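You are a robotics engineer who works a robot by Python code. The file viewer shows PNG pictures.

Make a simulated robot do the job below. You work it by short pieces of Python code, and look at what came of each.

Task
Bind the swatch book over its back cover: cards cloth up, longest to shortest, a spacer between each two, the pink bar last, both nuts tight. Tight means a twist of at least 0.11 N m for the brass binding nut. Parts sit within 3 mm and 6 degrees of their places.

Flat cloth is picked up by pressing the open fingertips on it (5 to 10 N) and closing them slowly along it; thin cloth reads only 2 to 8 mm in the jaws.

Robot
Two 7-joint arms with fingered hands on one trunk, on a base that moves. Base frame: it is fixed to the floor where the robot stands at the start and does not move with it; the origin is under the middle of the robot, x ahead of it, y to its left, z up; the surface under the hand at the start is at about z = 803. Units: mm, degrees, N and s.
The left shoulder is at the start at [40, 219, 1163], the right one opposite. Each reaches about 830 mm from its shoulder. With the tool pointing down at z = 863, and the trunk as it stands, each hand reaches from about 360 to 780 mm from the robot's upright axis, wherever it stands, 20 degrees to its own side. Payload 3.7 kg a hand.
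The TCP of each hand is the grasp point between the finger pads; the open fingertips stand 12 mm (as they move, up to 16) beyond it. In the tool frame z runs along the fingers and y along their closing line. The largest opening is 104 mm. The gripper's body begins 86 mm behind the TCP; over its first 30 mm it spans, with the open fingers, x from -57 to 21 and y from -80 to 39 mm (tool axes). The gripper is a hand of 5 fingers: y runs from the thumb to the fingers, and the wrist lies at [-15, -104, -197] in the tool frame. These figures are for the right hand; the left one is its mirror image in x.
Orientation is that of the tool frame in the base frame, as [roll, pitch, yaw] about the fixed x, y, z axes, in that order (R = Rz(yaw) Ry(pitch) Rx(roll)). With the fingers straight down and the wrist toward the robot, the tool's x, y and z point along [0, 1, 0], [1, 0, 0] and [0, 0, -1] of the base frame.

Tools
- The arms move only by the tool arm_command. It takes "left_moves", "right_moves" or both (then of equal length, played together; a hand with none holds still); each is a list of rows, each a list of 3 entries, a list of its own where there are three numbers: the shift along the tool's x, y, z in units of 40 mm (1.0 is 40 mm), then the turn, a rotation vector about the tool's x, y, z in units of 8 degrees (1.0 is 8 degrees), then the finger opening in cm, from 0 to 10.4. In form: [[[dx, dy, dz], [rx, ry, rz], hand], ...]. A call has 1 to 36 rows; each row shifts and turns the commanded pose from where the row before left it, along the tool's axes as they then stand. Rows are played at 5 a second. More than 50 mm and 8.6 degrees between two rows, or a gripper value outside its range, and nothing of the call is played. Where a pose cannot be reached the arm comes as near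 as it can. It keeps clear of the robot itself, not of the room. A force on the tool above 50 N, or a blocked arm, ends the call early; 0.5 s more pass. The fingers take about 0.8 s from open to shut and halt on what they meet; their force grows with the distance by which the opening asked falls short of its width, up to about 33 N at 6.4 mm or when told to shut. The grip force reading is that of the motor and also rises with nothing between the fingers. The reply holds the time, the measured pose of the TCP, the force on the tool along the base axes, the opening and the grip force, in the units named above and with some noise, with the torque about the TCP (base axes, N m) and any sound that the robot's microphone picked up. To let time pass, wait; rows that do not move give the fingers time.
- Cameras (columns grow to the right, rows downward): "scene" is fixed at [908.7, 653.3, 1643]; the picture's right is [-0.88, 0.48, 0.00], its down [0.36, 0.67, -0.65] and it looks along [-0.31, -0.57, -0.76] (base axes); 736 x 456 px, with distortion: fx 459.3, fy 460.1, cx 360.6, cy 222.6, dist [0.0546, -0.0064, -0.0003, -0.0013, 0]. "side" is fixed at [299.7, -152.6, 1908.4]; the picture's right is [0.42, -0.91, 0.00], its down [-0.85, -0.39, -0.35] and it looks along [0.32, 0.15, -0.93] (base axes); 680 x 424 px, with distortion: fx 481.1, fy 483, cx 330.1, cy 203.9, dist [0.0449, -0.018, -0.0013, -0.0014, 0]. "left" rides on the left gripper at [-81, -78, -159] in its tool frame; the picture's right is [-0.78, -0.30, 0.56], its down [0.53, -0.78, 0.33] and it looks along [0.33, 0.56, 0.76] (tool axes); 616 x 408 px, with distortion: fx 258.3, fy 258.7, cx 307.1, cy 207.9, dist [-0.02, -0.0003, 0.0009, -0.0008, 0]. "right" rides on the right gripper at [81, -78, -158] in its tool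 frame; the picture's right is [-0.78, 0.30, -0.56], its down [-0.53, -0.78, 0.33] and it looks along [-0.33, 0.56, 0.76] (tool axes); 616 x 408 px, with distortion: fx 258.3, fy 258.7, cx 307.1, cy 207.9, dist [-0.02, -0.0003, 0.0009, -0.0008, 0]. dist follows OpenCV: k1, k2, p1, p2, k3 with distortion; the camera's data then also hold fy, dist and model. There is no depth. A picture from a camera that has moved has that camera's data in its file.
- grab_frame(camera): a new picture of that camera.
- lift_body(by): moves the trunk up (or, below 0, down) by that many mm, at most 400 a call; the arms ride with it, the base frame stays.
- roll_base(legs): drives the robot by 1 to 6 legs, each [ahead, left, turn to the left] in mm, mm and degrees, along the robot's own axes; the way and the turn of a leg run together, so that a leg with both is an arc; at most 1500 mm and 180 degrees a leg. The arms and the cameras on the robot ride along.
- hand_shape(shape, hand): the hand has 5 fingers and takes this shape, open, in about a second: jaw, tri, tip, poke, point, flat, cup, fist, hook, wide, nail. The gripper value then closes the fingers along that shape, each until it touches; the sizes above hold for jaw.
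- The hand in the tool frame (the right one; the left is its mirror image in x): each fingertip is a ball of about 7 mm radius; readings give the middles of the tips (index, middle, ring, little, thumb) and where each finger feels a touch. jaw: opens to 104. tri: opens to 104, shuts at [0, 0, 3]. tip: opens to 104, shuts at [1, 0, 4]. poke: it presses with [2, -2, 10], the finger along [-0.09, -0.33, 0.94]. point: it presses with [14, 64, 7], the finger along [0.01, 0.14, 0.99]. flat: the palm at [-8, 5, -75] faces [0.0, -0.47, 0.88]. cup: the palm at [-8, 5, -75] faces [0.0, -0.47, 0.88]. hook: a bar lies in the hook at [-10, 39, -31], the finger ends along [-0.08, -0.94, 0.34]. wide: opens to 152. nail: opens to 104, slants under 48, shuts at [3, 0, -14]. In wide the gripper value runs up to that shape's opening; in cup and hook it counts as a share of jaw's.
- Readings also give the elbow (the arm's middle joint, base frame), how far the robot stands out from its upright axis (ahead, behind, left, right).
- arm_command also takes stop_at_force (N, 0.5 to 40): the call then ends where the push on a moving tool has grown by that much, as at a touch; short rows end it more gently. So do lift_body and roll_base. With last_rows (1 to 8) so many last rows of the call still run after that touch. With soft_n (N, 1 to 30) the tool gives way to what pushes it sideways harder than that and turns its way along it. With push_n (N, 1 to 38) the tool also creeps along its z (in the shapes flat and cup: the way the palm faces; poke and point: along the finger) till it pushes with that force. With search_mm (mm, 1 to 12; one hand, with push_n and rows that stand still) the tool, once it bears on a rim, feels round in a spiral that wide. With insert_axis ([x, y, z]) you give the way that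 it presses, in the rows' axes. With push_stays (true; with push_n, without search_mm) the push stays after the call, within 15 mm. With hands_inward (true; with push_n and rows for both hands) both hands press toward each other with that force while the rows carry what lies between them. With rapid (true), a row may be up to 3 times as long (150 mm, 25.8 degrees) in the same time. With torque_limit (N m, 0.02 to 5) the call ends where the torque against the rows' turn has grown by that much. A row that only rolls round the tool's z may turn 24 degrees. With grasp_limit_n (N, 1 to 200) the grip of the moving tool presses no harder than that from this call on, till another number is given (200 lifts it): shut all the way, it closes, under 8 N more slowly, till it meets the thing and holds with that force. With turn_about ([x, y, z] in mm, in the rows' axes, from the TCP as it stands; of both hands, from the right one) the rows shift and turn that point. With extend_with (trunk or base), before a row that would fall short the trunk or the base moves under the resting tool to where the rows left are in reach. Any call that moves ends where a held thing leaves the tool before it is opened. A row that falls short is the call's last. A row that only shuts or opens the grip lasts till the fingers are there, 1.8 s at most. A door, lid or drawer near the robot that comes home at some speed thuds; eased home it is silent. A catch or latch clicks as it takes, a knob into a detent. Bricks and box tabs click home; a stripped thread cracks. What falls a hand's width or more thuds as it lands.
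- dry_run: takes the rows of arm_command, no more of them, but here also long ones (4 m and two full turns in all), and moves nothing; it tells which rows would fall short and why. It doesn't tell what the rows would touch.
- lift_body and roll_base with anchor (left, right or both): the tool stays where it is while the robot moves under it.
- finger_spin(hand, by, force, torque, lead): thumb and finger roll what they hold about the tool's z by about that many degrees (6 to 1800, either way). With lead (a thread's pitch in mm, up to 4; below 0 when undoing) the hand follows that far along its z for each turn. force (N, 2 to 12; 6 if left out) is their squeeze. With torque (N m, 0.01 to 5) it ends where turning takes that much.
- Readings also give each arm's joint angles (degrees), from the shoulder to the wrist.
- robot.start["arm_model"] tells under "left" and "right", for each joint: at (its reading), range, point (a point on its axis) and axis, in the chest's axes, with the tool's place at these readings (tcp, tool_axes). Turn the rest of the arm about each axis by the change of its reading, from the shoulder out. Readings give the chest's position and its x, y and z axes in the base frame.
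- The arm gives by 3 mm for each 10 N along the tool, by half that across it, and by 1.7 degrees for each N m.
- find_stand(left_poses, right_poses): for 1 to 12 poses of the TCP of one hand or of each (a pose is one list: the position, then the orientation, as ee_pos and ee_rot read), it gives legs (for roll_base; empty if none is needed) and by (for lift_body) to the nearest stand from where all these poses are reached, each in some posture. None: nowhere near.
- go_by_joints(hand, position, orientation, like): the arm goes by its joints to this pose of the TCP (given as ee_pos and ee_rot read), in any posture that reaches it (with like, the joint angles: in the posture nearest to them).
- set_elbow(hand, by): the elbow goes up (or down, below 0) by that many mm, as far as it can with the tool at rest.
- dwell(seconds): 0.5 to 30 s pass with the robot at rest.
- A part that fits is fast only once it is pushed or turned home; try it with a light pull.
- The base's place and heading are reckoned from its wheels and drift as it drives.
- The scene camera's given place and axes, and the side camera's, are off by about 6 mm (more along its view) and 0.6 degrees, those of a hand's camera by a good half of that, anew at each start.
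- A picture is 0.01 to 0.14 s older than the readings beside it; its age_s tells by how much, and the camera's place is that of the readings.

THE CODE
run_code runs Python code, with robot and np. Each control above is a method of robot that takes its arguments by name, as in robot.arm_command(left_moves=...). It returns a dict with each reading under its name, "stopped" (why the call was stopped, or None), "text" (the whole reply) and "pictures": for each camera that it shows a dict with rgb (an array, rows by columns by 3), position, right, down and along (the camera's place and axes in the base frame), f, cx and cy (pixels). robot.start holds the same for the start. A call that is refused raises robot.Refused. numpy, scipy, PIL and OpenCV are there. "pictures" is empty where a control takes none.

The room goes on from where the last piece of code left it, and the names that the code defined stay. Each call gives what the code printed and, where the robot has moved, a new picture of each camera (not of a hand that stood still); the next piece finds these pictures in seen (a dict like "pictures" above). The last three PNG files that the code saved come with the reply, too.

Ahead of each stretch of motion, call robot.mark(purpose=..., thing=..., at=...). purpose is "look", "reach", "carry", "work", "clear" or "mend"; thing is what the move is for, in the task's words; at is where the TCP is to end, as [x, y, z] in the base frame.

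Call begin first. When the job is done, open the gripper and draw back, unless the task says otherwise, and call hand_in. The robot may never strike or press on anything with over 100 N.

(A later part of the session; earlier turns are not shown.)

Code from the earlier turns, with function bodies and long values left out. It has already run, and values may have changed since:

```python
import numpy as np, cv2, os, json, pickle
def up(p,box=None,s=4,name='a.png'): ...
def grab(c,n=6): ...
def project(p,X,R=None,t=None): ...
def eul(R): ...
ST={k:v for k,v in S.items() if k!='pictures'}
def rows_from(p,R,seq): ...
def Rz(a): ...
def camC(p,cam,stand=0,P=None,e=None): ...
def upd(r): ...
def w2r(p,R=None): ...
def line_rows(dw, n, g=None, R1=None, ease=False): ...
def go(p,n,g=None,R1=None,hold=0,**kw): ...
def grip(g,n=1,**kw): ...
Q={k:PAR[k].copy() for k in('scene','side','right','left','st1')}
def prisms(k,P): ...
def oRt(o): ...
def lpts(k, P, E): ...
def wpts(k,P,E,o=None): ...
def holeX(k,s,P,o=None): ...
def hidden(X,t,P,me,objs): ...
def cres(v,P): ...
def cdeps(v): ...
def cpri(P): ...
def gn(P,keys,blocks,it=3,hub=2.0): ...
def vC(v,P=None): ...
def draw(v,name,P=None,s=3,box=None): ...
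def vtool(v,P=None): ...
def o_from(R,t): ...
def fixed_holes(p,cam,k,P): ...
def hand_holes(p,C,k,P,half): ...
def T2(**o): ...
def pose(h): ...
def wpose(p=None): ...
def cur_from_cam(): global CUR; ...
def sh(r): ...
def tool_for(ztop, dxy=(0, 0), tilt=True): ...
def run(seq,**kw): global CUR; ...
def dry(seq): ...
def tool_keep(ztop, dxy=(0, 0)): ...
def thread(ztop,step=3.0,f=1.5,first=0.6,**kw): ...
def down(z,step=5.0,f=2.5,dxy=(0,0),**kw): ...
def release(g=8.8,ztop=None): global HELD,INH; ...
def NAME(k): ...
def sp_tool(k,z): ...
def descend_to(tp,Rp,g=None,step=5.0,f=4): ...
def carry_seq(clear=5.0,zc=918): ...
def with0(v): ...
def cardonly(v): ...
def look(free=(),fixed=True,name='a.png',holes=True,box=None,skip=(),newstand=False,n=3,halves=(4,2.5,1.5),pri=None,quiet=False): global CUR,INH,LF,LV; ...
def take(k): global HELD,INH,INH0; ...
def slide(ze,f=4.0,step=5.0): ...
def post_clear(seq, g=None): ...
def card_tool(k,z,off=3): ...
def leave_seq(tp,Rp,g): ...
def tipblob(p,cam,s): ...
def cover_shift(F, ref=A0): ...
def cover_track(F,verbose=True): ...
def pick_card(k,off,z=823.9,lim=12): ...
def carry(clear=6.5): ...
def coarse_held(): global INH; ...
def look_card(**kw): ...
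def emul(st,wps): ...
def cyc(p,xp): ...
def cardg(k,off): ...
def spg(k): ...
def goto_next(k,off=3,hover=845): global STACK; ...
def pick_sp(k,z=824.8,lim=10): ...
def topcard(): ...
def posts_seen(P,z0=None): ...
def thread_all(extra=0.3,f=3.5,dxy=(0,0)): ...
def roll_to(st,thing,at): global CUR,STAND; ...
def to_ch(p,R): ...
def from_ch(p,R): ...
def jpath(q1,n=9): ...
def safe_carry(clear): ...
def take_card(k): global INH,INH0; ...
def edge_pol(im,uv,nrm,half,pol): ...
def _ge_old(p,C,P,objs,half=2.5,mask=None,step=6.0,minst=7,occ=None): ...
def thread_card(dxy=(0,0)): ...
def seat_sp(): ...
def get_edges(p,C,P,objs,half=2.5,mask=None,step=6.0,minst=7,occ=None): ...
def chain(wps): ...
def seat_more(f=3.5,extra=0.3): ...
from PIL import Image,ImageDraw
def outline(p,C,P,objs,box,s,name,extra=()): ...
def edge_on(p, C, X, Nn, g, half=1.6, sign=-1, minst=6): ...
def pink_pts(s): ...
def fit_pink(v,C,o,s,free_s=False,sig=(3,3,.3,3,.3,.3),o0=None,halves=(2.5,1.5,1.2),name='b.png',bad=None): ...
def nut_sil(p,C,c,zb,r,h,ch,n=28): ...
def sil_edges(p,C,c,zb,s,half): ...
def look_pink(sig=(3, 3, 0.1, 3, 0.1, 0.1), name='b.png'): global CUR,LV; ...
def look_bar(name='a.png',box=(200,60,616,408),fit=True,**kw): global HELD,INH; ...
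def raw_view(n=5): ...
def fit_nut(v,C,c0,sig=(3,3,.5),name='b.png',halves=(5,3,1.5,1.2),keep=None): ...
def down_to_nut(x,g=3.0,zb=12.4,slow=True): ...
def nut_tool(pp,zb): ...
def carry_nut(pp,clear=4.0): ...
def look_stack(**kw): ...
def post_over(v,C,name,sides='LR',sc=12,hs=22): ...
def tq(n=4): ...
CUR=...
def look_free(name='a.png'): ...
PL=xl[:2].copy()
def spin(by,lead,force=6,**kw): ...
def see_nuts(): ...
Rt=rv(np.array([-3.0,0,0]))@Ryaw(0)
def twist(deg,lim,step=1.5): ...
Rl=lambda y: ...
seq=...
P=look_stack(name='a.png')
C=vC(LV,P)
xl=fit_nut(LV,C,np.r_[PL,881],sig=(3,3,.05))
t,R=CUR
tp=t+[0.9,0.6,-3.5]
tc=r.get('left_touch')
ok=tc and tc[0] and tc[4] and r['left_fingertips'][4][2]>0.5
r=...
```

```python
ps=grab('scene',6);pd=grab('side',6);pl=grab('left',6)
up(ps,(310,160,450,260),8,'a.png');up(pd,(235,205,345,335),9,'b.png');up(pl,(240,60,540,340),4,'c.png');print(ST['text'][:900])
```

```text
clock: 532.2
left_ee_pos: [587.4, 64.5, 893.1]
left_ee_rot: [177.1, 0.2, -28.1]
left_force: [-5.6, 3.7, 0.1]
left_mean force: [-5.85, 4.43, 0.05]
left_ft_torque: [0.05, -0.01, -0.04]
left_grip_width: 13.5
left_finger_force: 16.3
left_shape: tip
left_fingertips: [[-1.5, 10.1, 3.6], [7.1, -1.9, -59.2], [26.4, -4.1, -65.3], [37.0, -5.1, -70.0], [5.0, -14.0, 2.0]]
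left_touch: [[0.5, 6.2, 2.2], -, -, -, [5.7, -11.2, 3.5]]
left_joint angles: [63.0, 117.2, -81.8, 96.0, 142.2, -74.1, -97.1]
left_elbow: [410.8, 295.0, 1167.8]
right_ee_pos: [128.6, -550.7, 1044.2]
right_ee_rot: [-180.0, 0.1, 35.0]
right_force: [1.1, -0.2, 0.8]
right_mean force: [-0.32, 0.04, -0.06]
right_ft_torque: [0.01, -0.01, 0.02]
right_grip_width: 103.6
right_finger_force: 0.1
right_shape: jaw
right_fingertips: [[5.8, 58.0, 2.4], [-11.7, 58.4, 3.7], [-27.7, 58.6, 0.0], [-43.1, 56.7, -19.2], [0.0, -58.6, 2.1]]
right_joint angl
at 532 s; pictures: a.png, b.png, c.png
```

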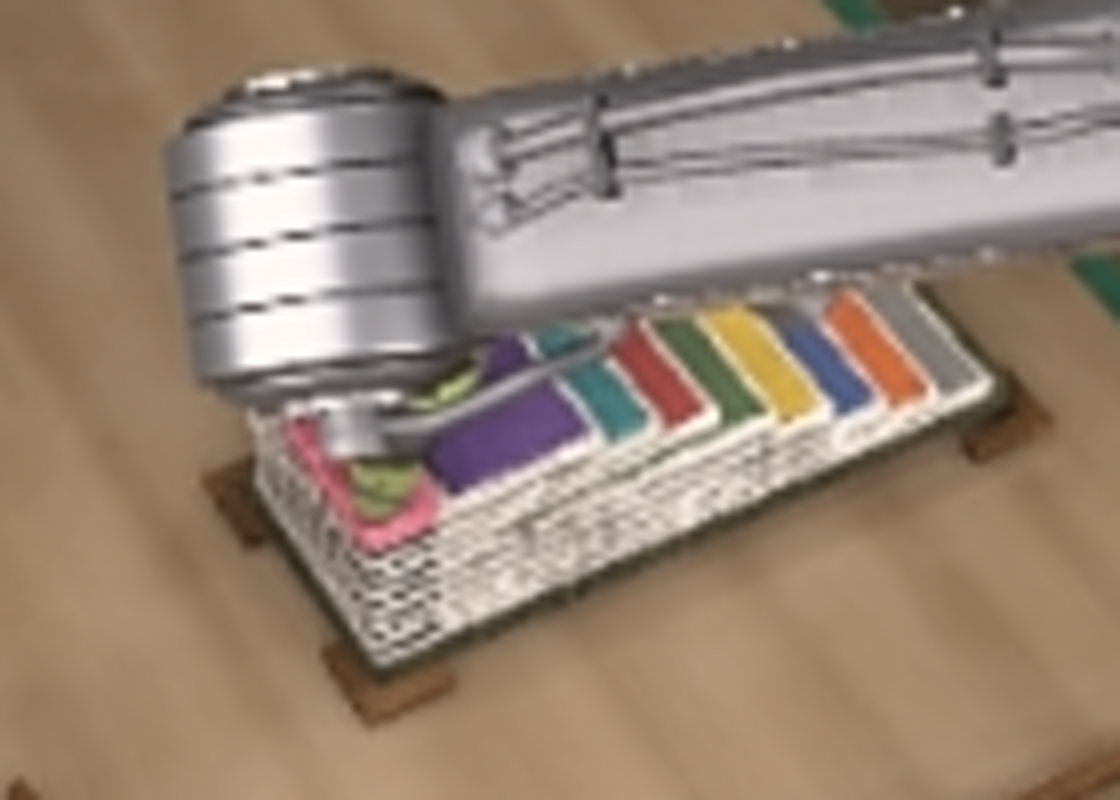

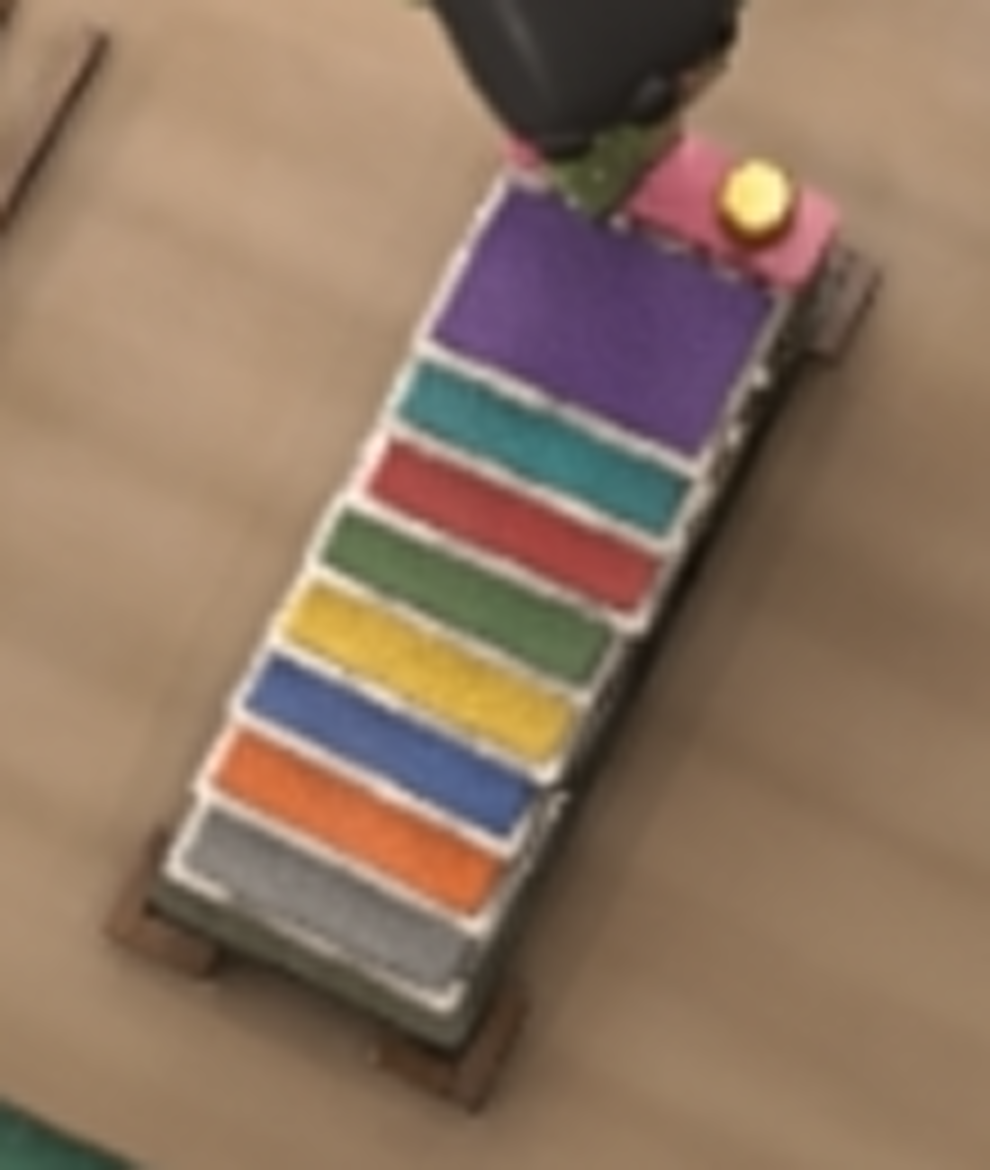

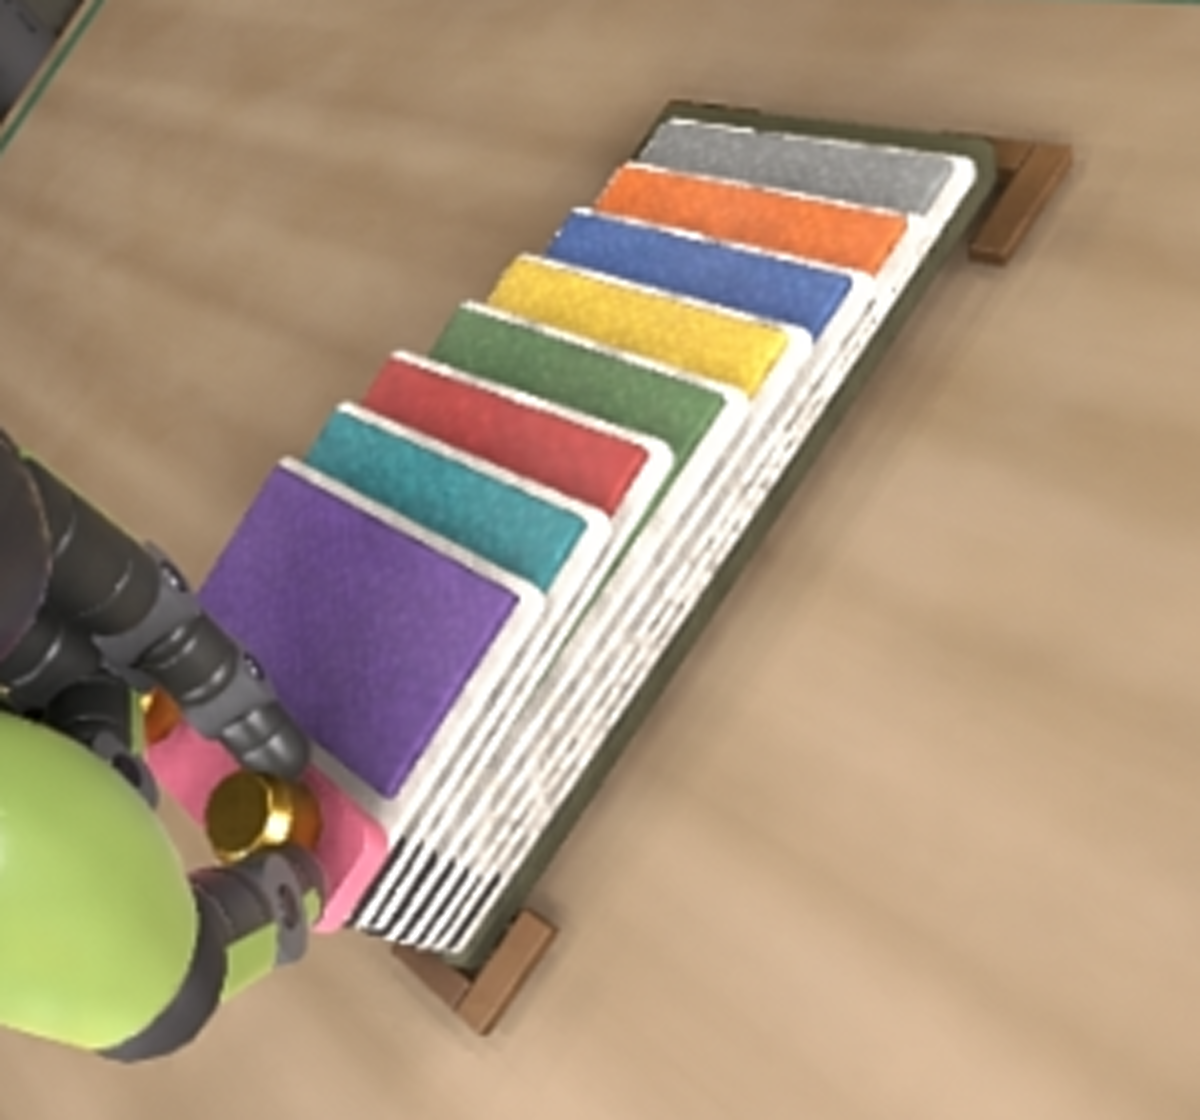

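```python
A=Image.fromarray(LF['side']['rgb']).crop((240,280,305,335)).resize((65*11,55*11),Image.BICUBIC);B=Image.fromarray(pd['rgb']).crop((240,280,305,335)).resize((65*11,55*11),Image.BICUBIC)
A2=Image.fromarray(LF['scene']['rgb']).crop((395,180,460,235)).resize((65*11,55*11),Image.BICUBIC);B2=Image.fromarray(ps['rgb']).crop((395,180,460,235)).resize((65*11,55*11),Image.BICUBIC)
W=Image.new('RGB',(1430,1210));W.paste(A,(0,0));W.paste(B,(715,0));W.paste(A2,(0,605));W.paste(B2,(715,605));W.save('a.png')
Cs=camC(ps,'scene',0,Q);Cd=camC(pd,'side',0,Q);X0=np.array([393,76,825.])
for nm,p_,C_ in (('scene',ps,Cs),('side',pd,Cd)): print(nm,project(p_,X0,*C_).round(1),[(project(p_,X0+e_,*C_)-project(p_,X0,*C_)).round(3) for e_ in np.eye(3)])
```

```text
scene [[433.5 209.4]] [array([[-0.343,  0.146]]), array([[0.237, 0.268]]), array([[ 0.051, -0.28 ]])]
side [[253.2 302.6]] [array([[ 0.214, -0.414]]), array([[-0.398, -0.19 ]]), array([[-0.067, -0.077]])]
at 532 s; pictures: a.png
```

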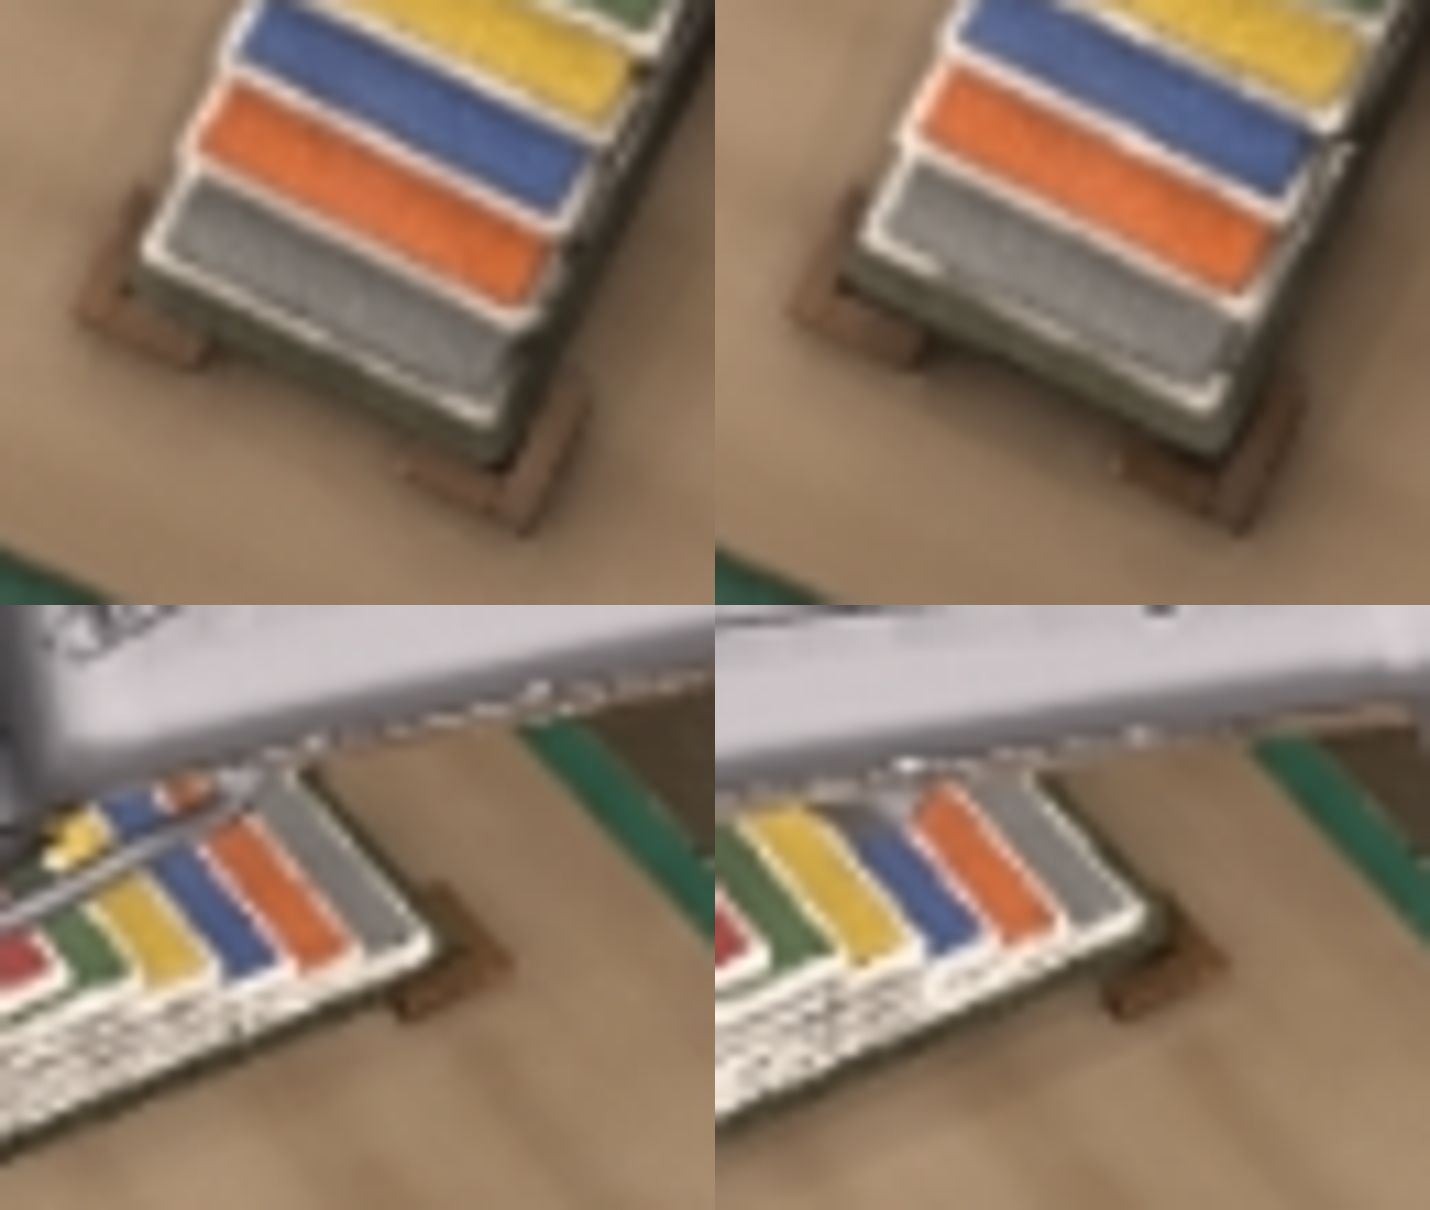

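```python
print([k for k in ST if 'sound' in k.lower() or 'hear' in k.lower()], ST['text'][-300:])
robot.mark(purpose='mend',thing='swatch book',at=[float(a) for a in CUR[0]])
t,R=CUR
r=run([(t,R,0.0),(t,R,0.0)],grasp_limit_n=4);print(r['text'][-120:])
r=run([(t+[0,0,0.8],R,3.0)]);print(r['text'][-120:])
ps=grab('scene',6);pd=grab('side',6);pl=grab('left',6)
up(ps,(310,160,450,260),8,'a.png');up(pd,(235,205,345,335),9,'b.png');up(pl,(240,60,540,340),4,'c.png')
```

```text
[] 6, -124.6]
right_elbow: [-180.0, -527.6, 1074.2]
trunk travel left (down, up): [-344.0, 128.0]
robot x, y, heading: [31.7, -60.9, -54.8]
stands out: [536.0, 378.0, 697.0, 516.0]
chest position: [32.0, -56.2, 1107.5]
chest axes: [[0.573, -0.8195, 0.0011], [0.8195, 0.573, -0.0008], [0.0, 0.0014, 1.0]]
t 533.1 stopped: None | read [588.2, 64.2, 891.8] [177.3, 0.1, -28.3] F [-4.5, 4.3, 0.6] T [0.03, 0.0, -0.08] w 16.0 gf 5.0 q [63.1, 117.1, -81.7, 96.0, 142.0, -74.0, -97.3]
   {'left_mean force': [-4.93, 4.46, 0.32], 'left_fingertips': [[-0.9, 12.5, 3.5], [7.1, -1.9, -59.2], [26.4, -4.1, -65.3], [37.0, -5.1, -70.0], [1.2, -16.0, 2.0]], 'left_touch': [[1.3, 7.3, 1.5], None, None, None, [1.0, -12.7, 5.4]]}
position: [33.3, -55.2, 1105.0]
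chest axes: [[0.5726, -0.8198, 0.0008], [0.8198, 0.5726, -0.001], [0.0004, 0.0012, 1.0]]
t 535.9 stopped: None | read [591.0, 61.8, 892.3] [177.2, 0.1, -28.3] F [-0.6, -0.7, 0.2] T [-0.01, 0.01, -0.02] w 30.1 gf 0.1 q [63.1, 116.7, -81.6, 95.6, 142.1, -74.1, -97.2]
   {'left_fingertips': [[-0.1, 22.3, 4.4], [8.4, -3.6, -46.9], [24.9, -7.1, -54.8], [35.9, -8.6, -62.4], [0.2, -22.7, 2.7]]}
sition: [33.1, -56.4, 1107.3]
chest axes: [[0.5727, -0.8198, -0.0002], [0.8198, 0.5727, -0.0012], [0.0011, 0.0005, 1.0]]
at 536 s; pictures: scene, left, side, a.png, b.png, c.png
```

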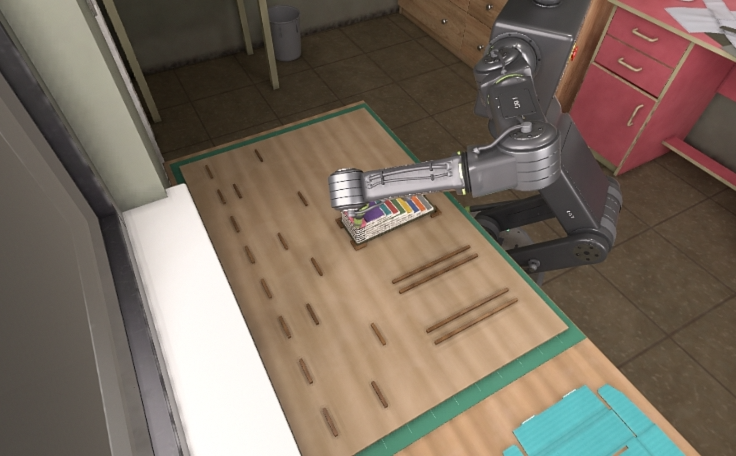

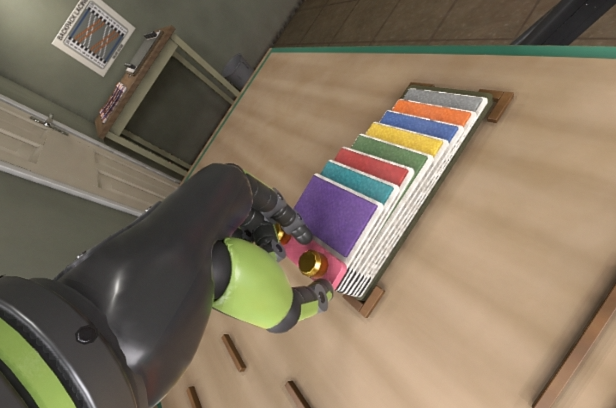

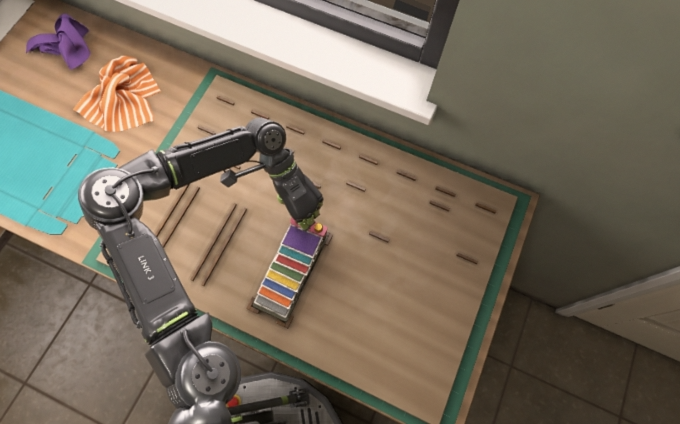

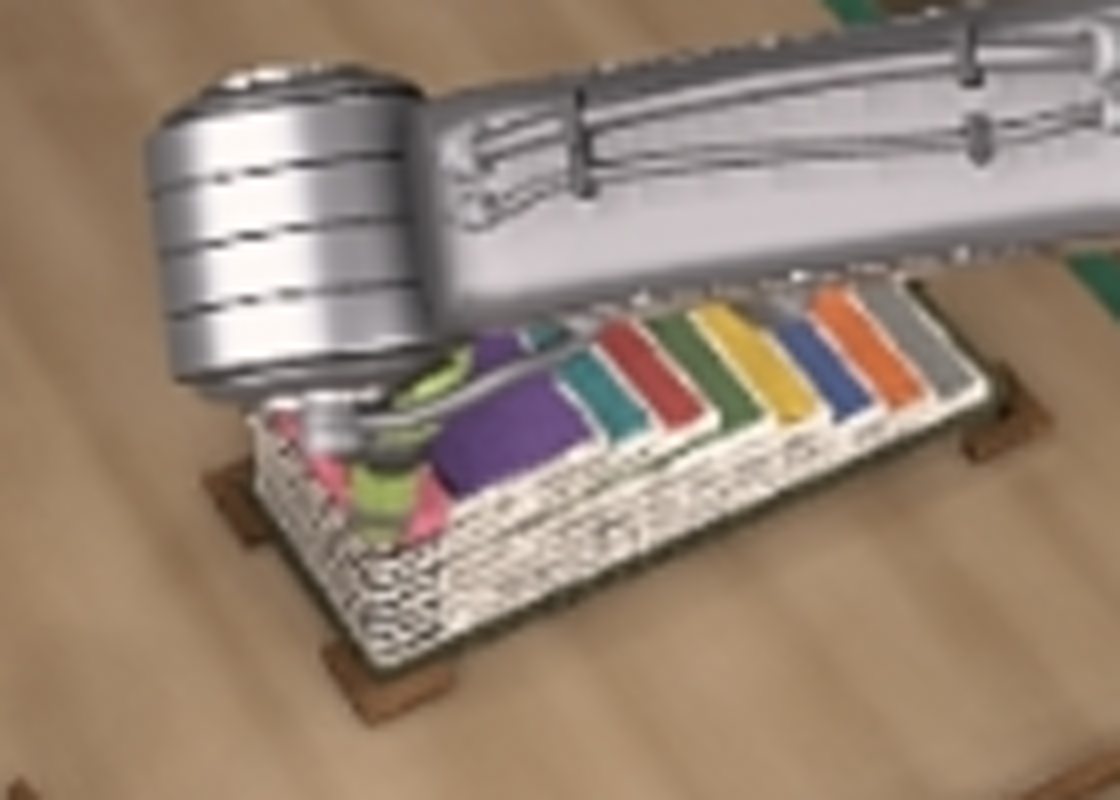

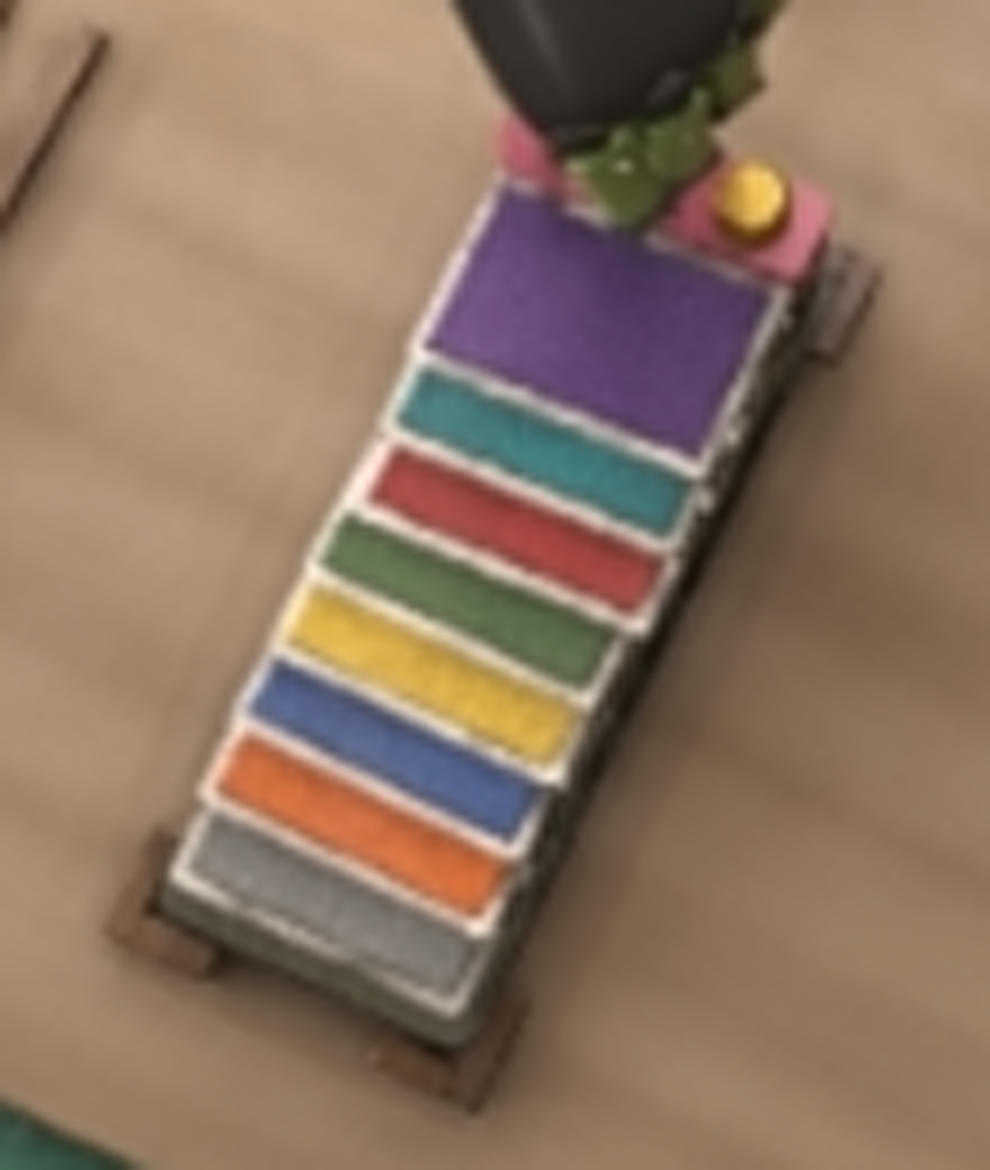

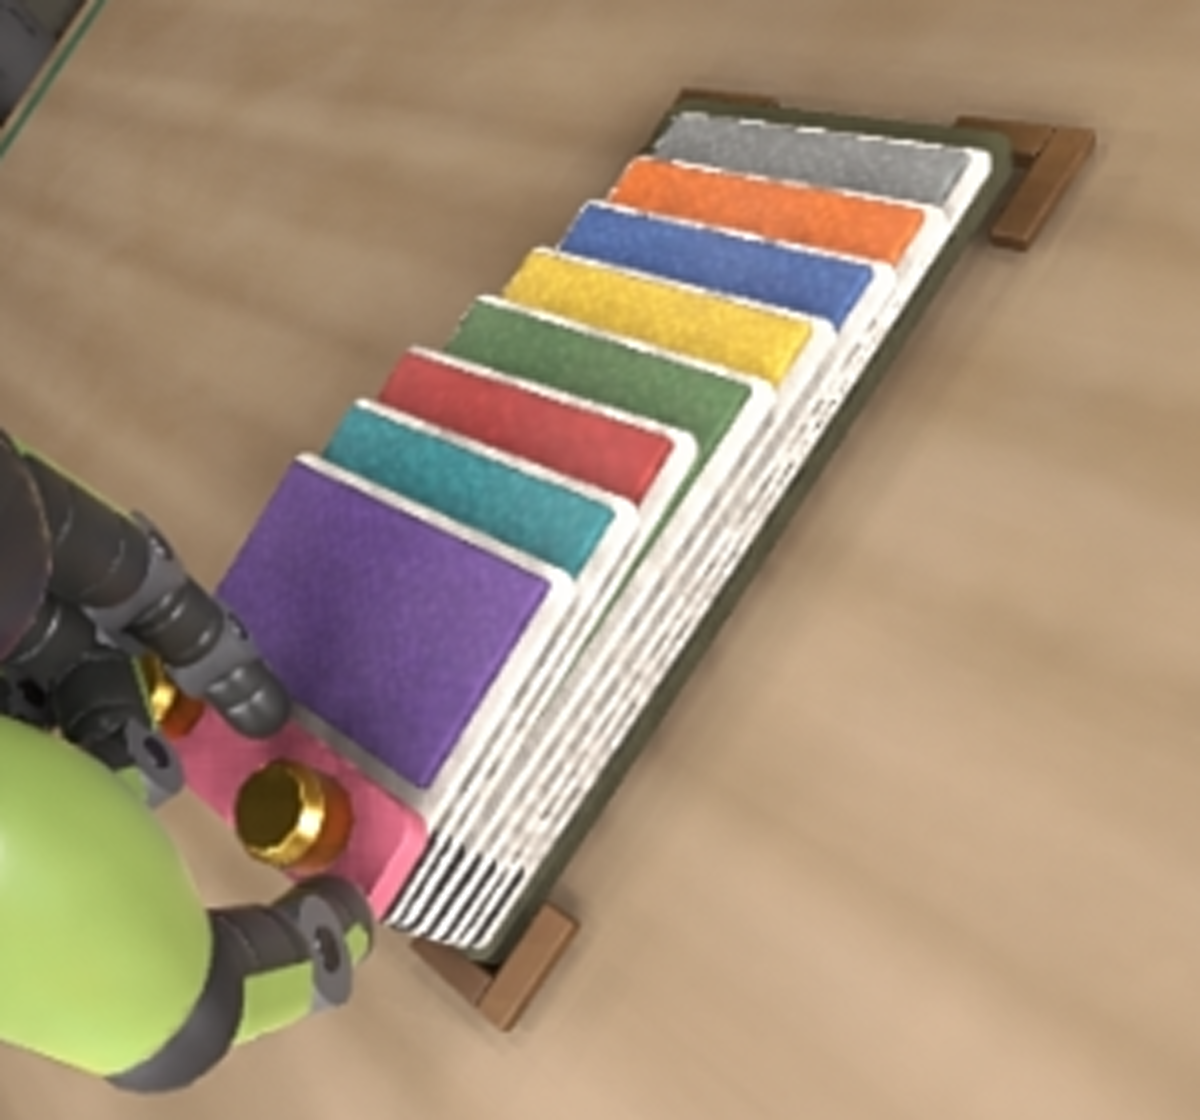

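```python
v,P=raw_view();t,R=vtool(v,P);C=vC(v,P)
xl=fit_nut(v,C,np.r_[593,59,881.3],sig=(4,4,.05));print(t.round(2),eul(R).round(1),'in tool',(R.T@(xl+[0,0,8]-t)).round(2))
xf=fit_nut(v,C,xl,sig=(4,4,5),name=None);print('free depth: in tool',(R.T@(xf+[0,0,8]-t)).round(2))
q=robot.dry_run(left_moves=rows_from(*CUR,[(CUR[0],Rz(-5*i)@CUR[1],0) for i in range(1,8)]));print(q['text'][:200]);print(CUR[0],eul(CUR[1]))
```

```text
nut base [594.85  59.34 881.29] sd [0.1  0.13 0.05] n 25 rms 0.33
[592.27  58.84 891.82] [177.3   0.1 -28.4] in tool [ 2.04 -1.78  2.44]
nut base [595.42  56.84 877.9 ] sd [0.22 0.71 1.  ] n 28 rms 0.43
free depth: in tool [ 3.75 -0.02  5.92]
every row is in reach
left fingertips at the last pose, as now bent (base frame): [[572.0, 52.0, 890.0], [601.0, 57.0, 940.0], [611.0, 44.0, 948.0], [617.0, 35.0, 955.0], [612.0, 73.0, 889.0]]
[592.06649463  56.36862245 892.66829593] [177.32337976   0.11766398 -28.01875546]
at 536 s; pictures: scene, side, b.png
```

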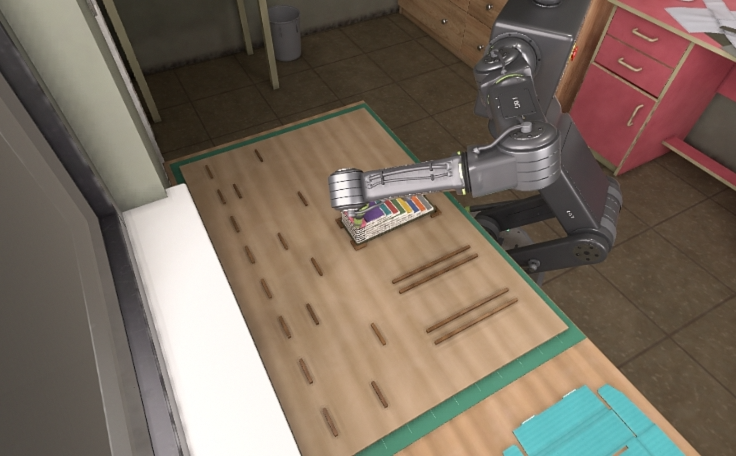

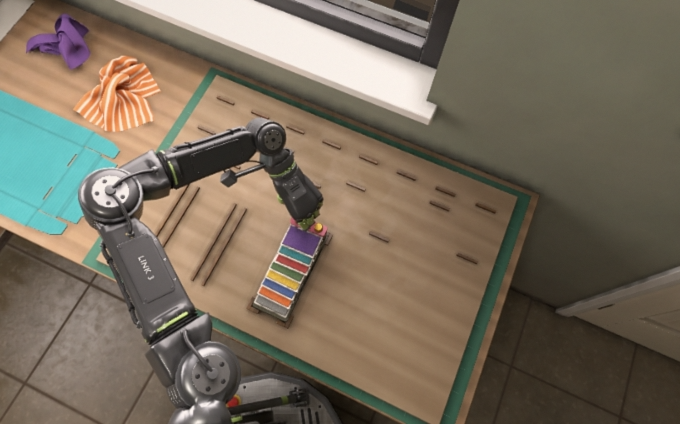

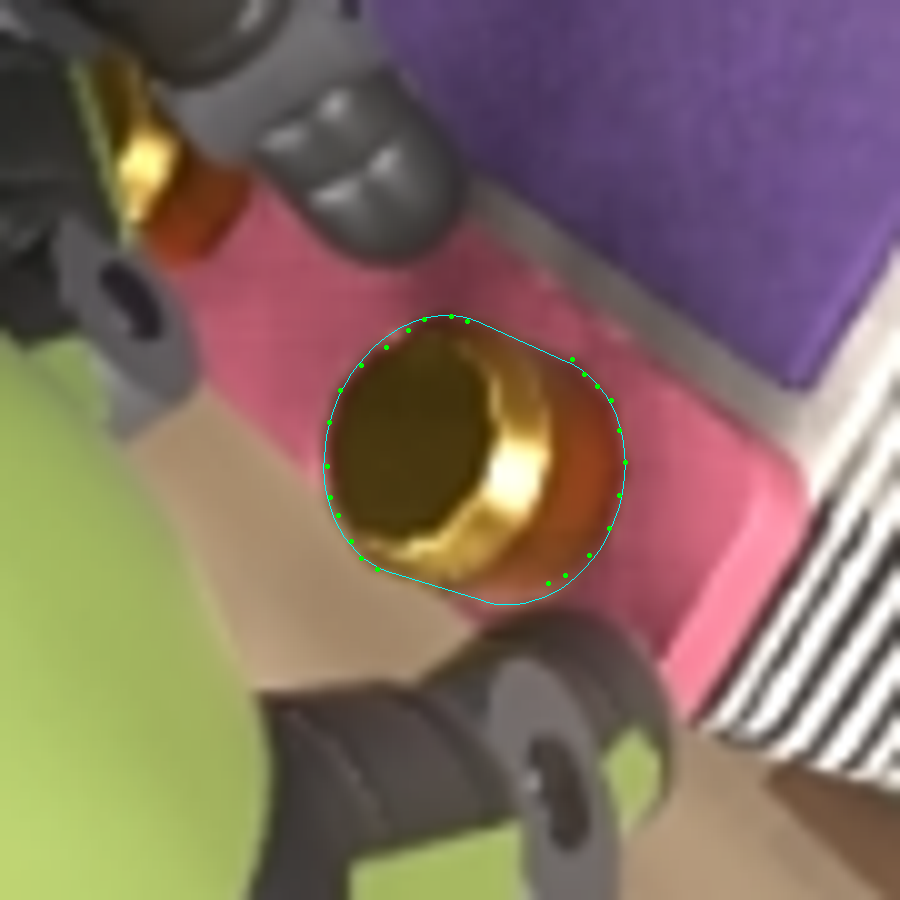

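```python
t,R=CUR;d=R@[4.2,-1.0,0];tp=t+[d[0],d[1],-0.7];c=tp+R@[-1.5,-0.3,3];AXIS=c[:2]
robot.mark(purpose='work',thing='brass binding nut',at=[float(a) for a in tp])
r=run([(tp,R,2.6),(tp,R,2.4),(tp,R,0.0)],grasp_limit_n=19)
for i in range(5):
    if ST['left_finger_force']>15: break
    T0=tq(1)
v,P=raw_view(3);t,R=vtool(v,P);xl=fit_nut(v,vC(v,P),t+R@[-1.5,0,11],sig=(4,4,.05),halves=(3,2,1.5));print('in tool',(R.T@(xl+[0,0,8]-t)).round(2),ST['left_fingertips'][0],ST['left_fingertips'][4])
```

```text
t 537.5 stopped: None | read [595.8, 58.8, 893.9] [177.2, 0.0, -28.3] F [0.4, -3.2, 0.8] T [0.03, -0.02, -0.03] w 12.5 gf 0.0 q [63.0, 115.8, -81.2, 94.6, 142.0, -74.4, -97.1]
   {'left_mean force': [0.22, -1.01, 0.3], 'left_fingertips': [[-2.5, 6.1, 2.0], [9.9, -2.8, -51.9], [24.4, -6.6, -59.6], [36.1, -7.8, -66.1], [4.4, -4.1, -0.8]]}
Tz [0.] T [ 0.03 -0.03  0.  ] F [ 3.15 -1.17  1.71] clock 538.0 w 6.6 gf 18.9 [None, None, None, None, [-3.2, -6.7, -0.3]]
nut base [594.99  56.73 881.17] sd [0.14 0.22 0.05] n 14 rms 0.7
in tool [-3.09  2.08  3.08] [-1.6, 12.3, 2.5] [4.0, -5.4, 2.6]
at 538 s; pictures: scene, left, side, b.png
```

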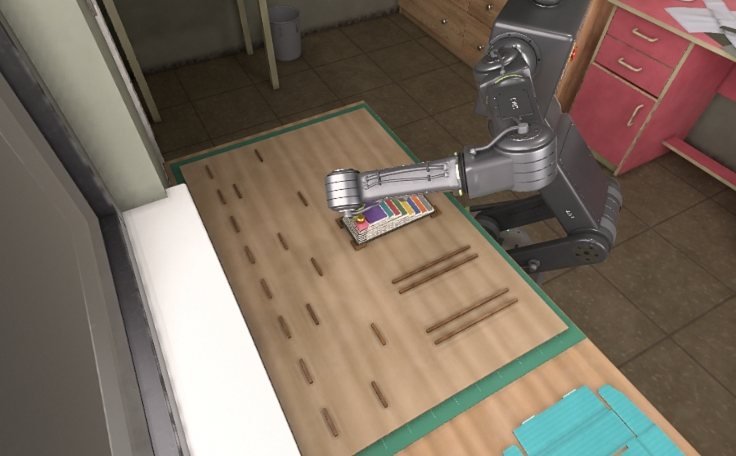

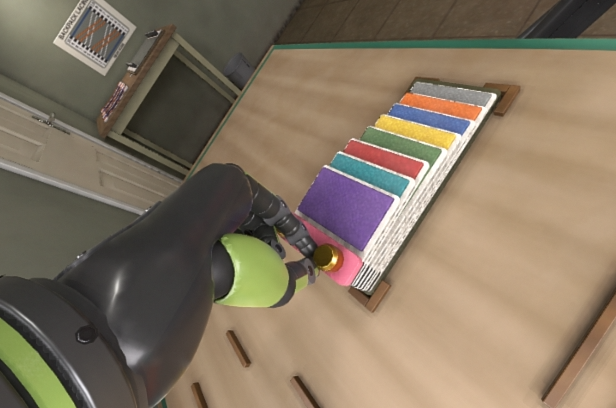

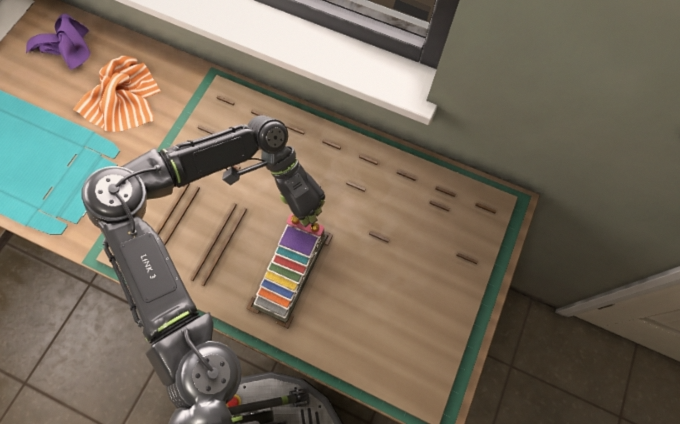

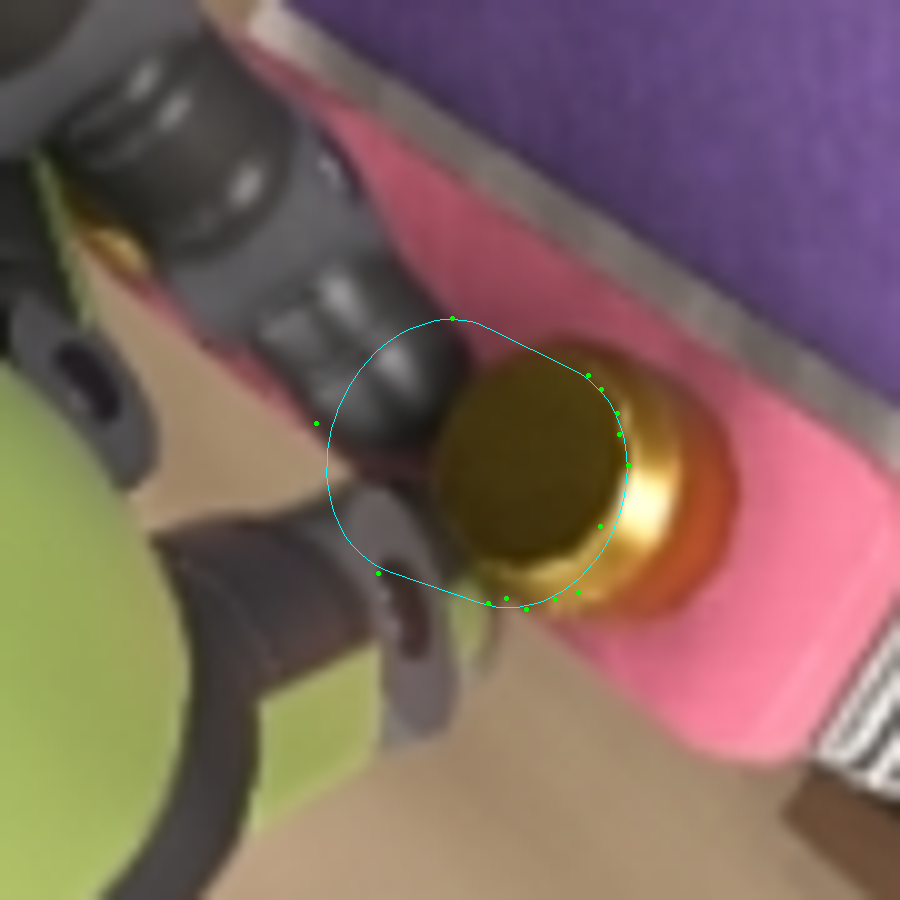

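```python
ps=grab('scene',6);pd=grab('side',6);pl=grab('left',6)
up(ps,(310,160,450,260),8,'a.png');up(pd,(235,205,345,335),9,'b.png');up(pl,(240,60,540,340),4,'c.png')
v,P=raw_view(3);t,R=vtool(v,P);xl=fit_nut(v,vC(v,P),t+R@[-10,-3,11],sig=(4,4,1),name=None);print('in tool',(R.T@(xl+[0,0,8]-t)).round(2))
```

```text
nut base [590.89  65.37 881.16] sd [0.14 0.54 0.91] n 21 rms 0.55
in tool [-10.79  -3.59   2.8 ]
at 538 s; pictures: a.png, b.png, c.png
```

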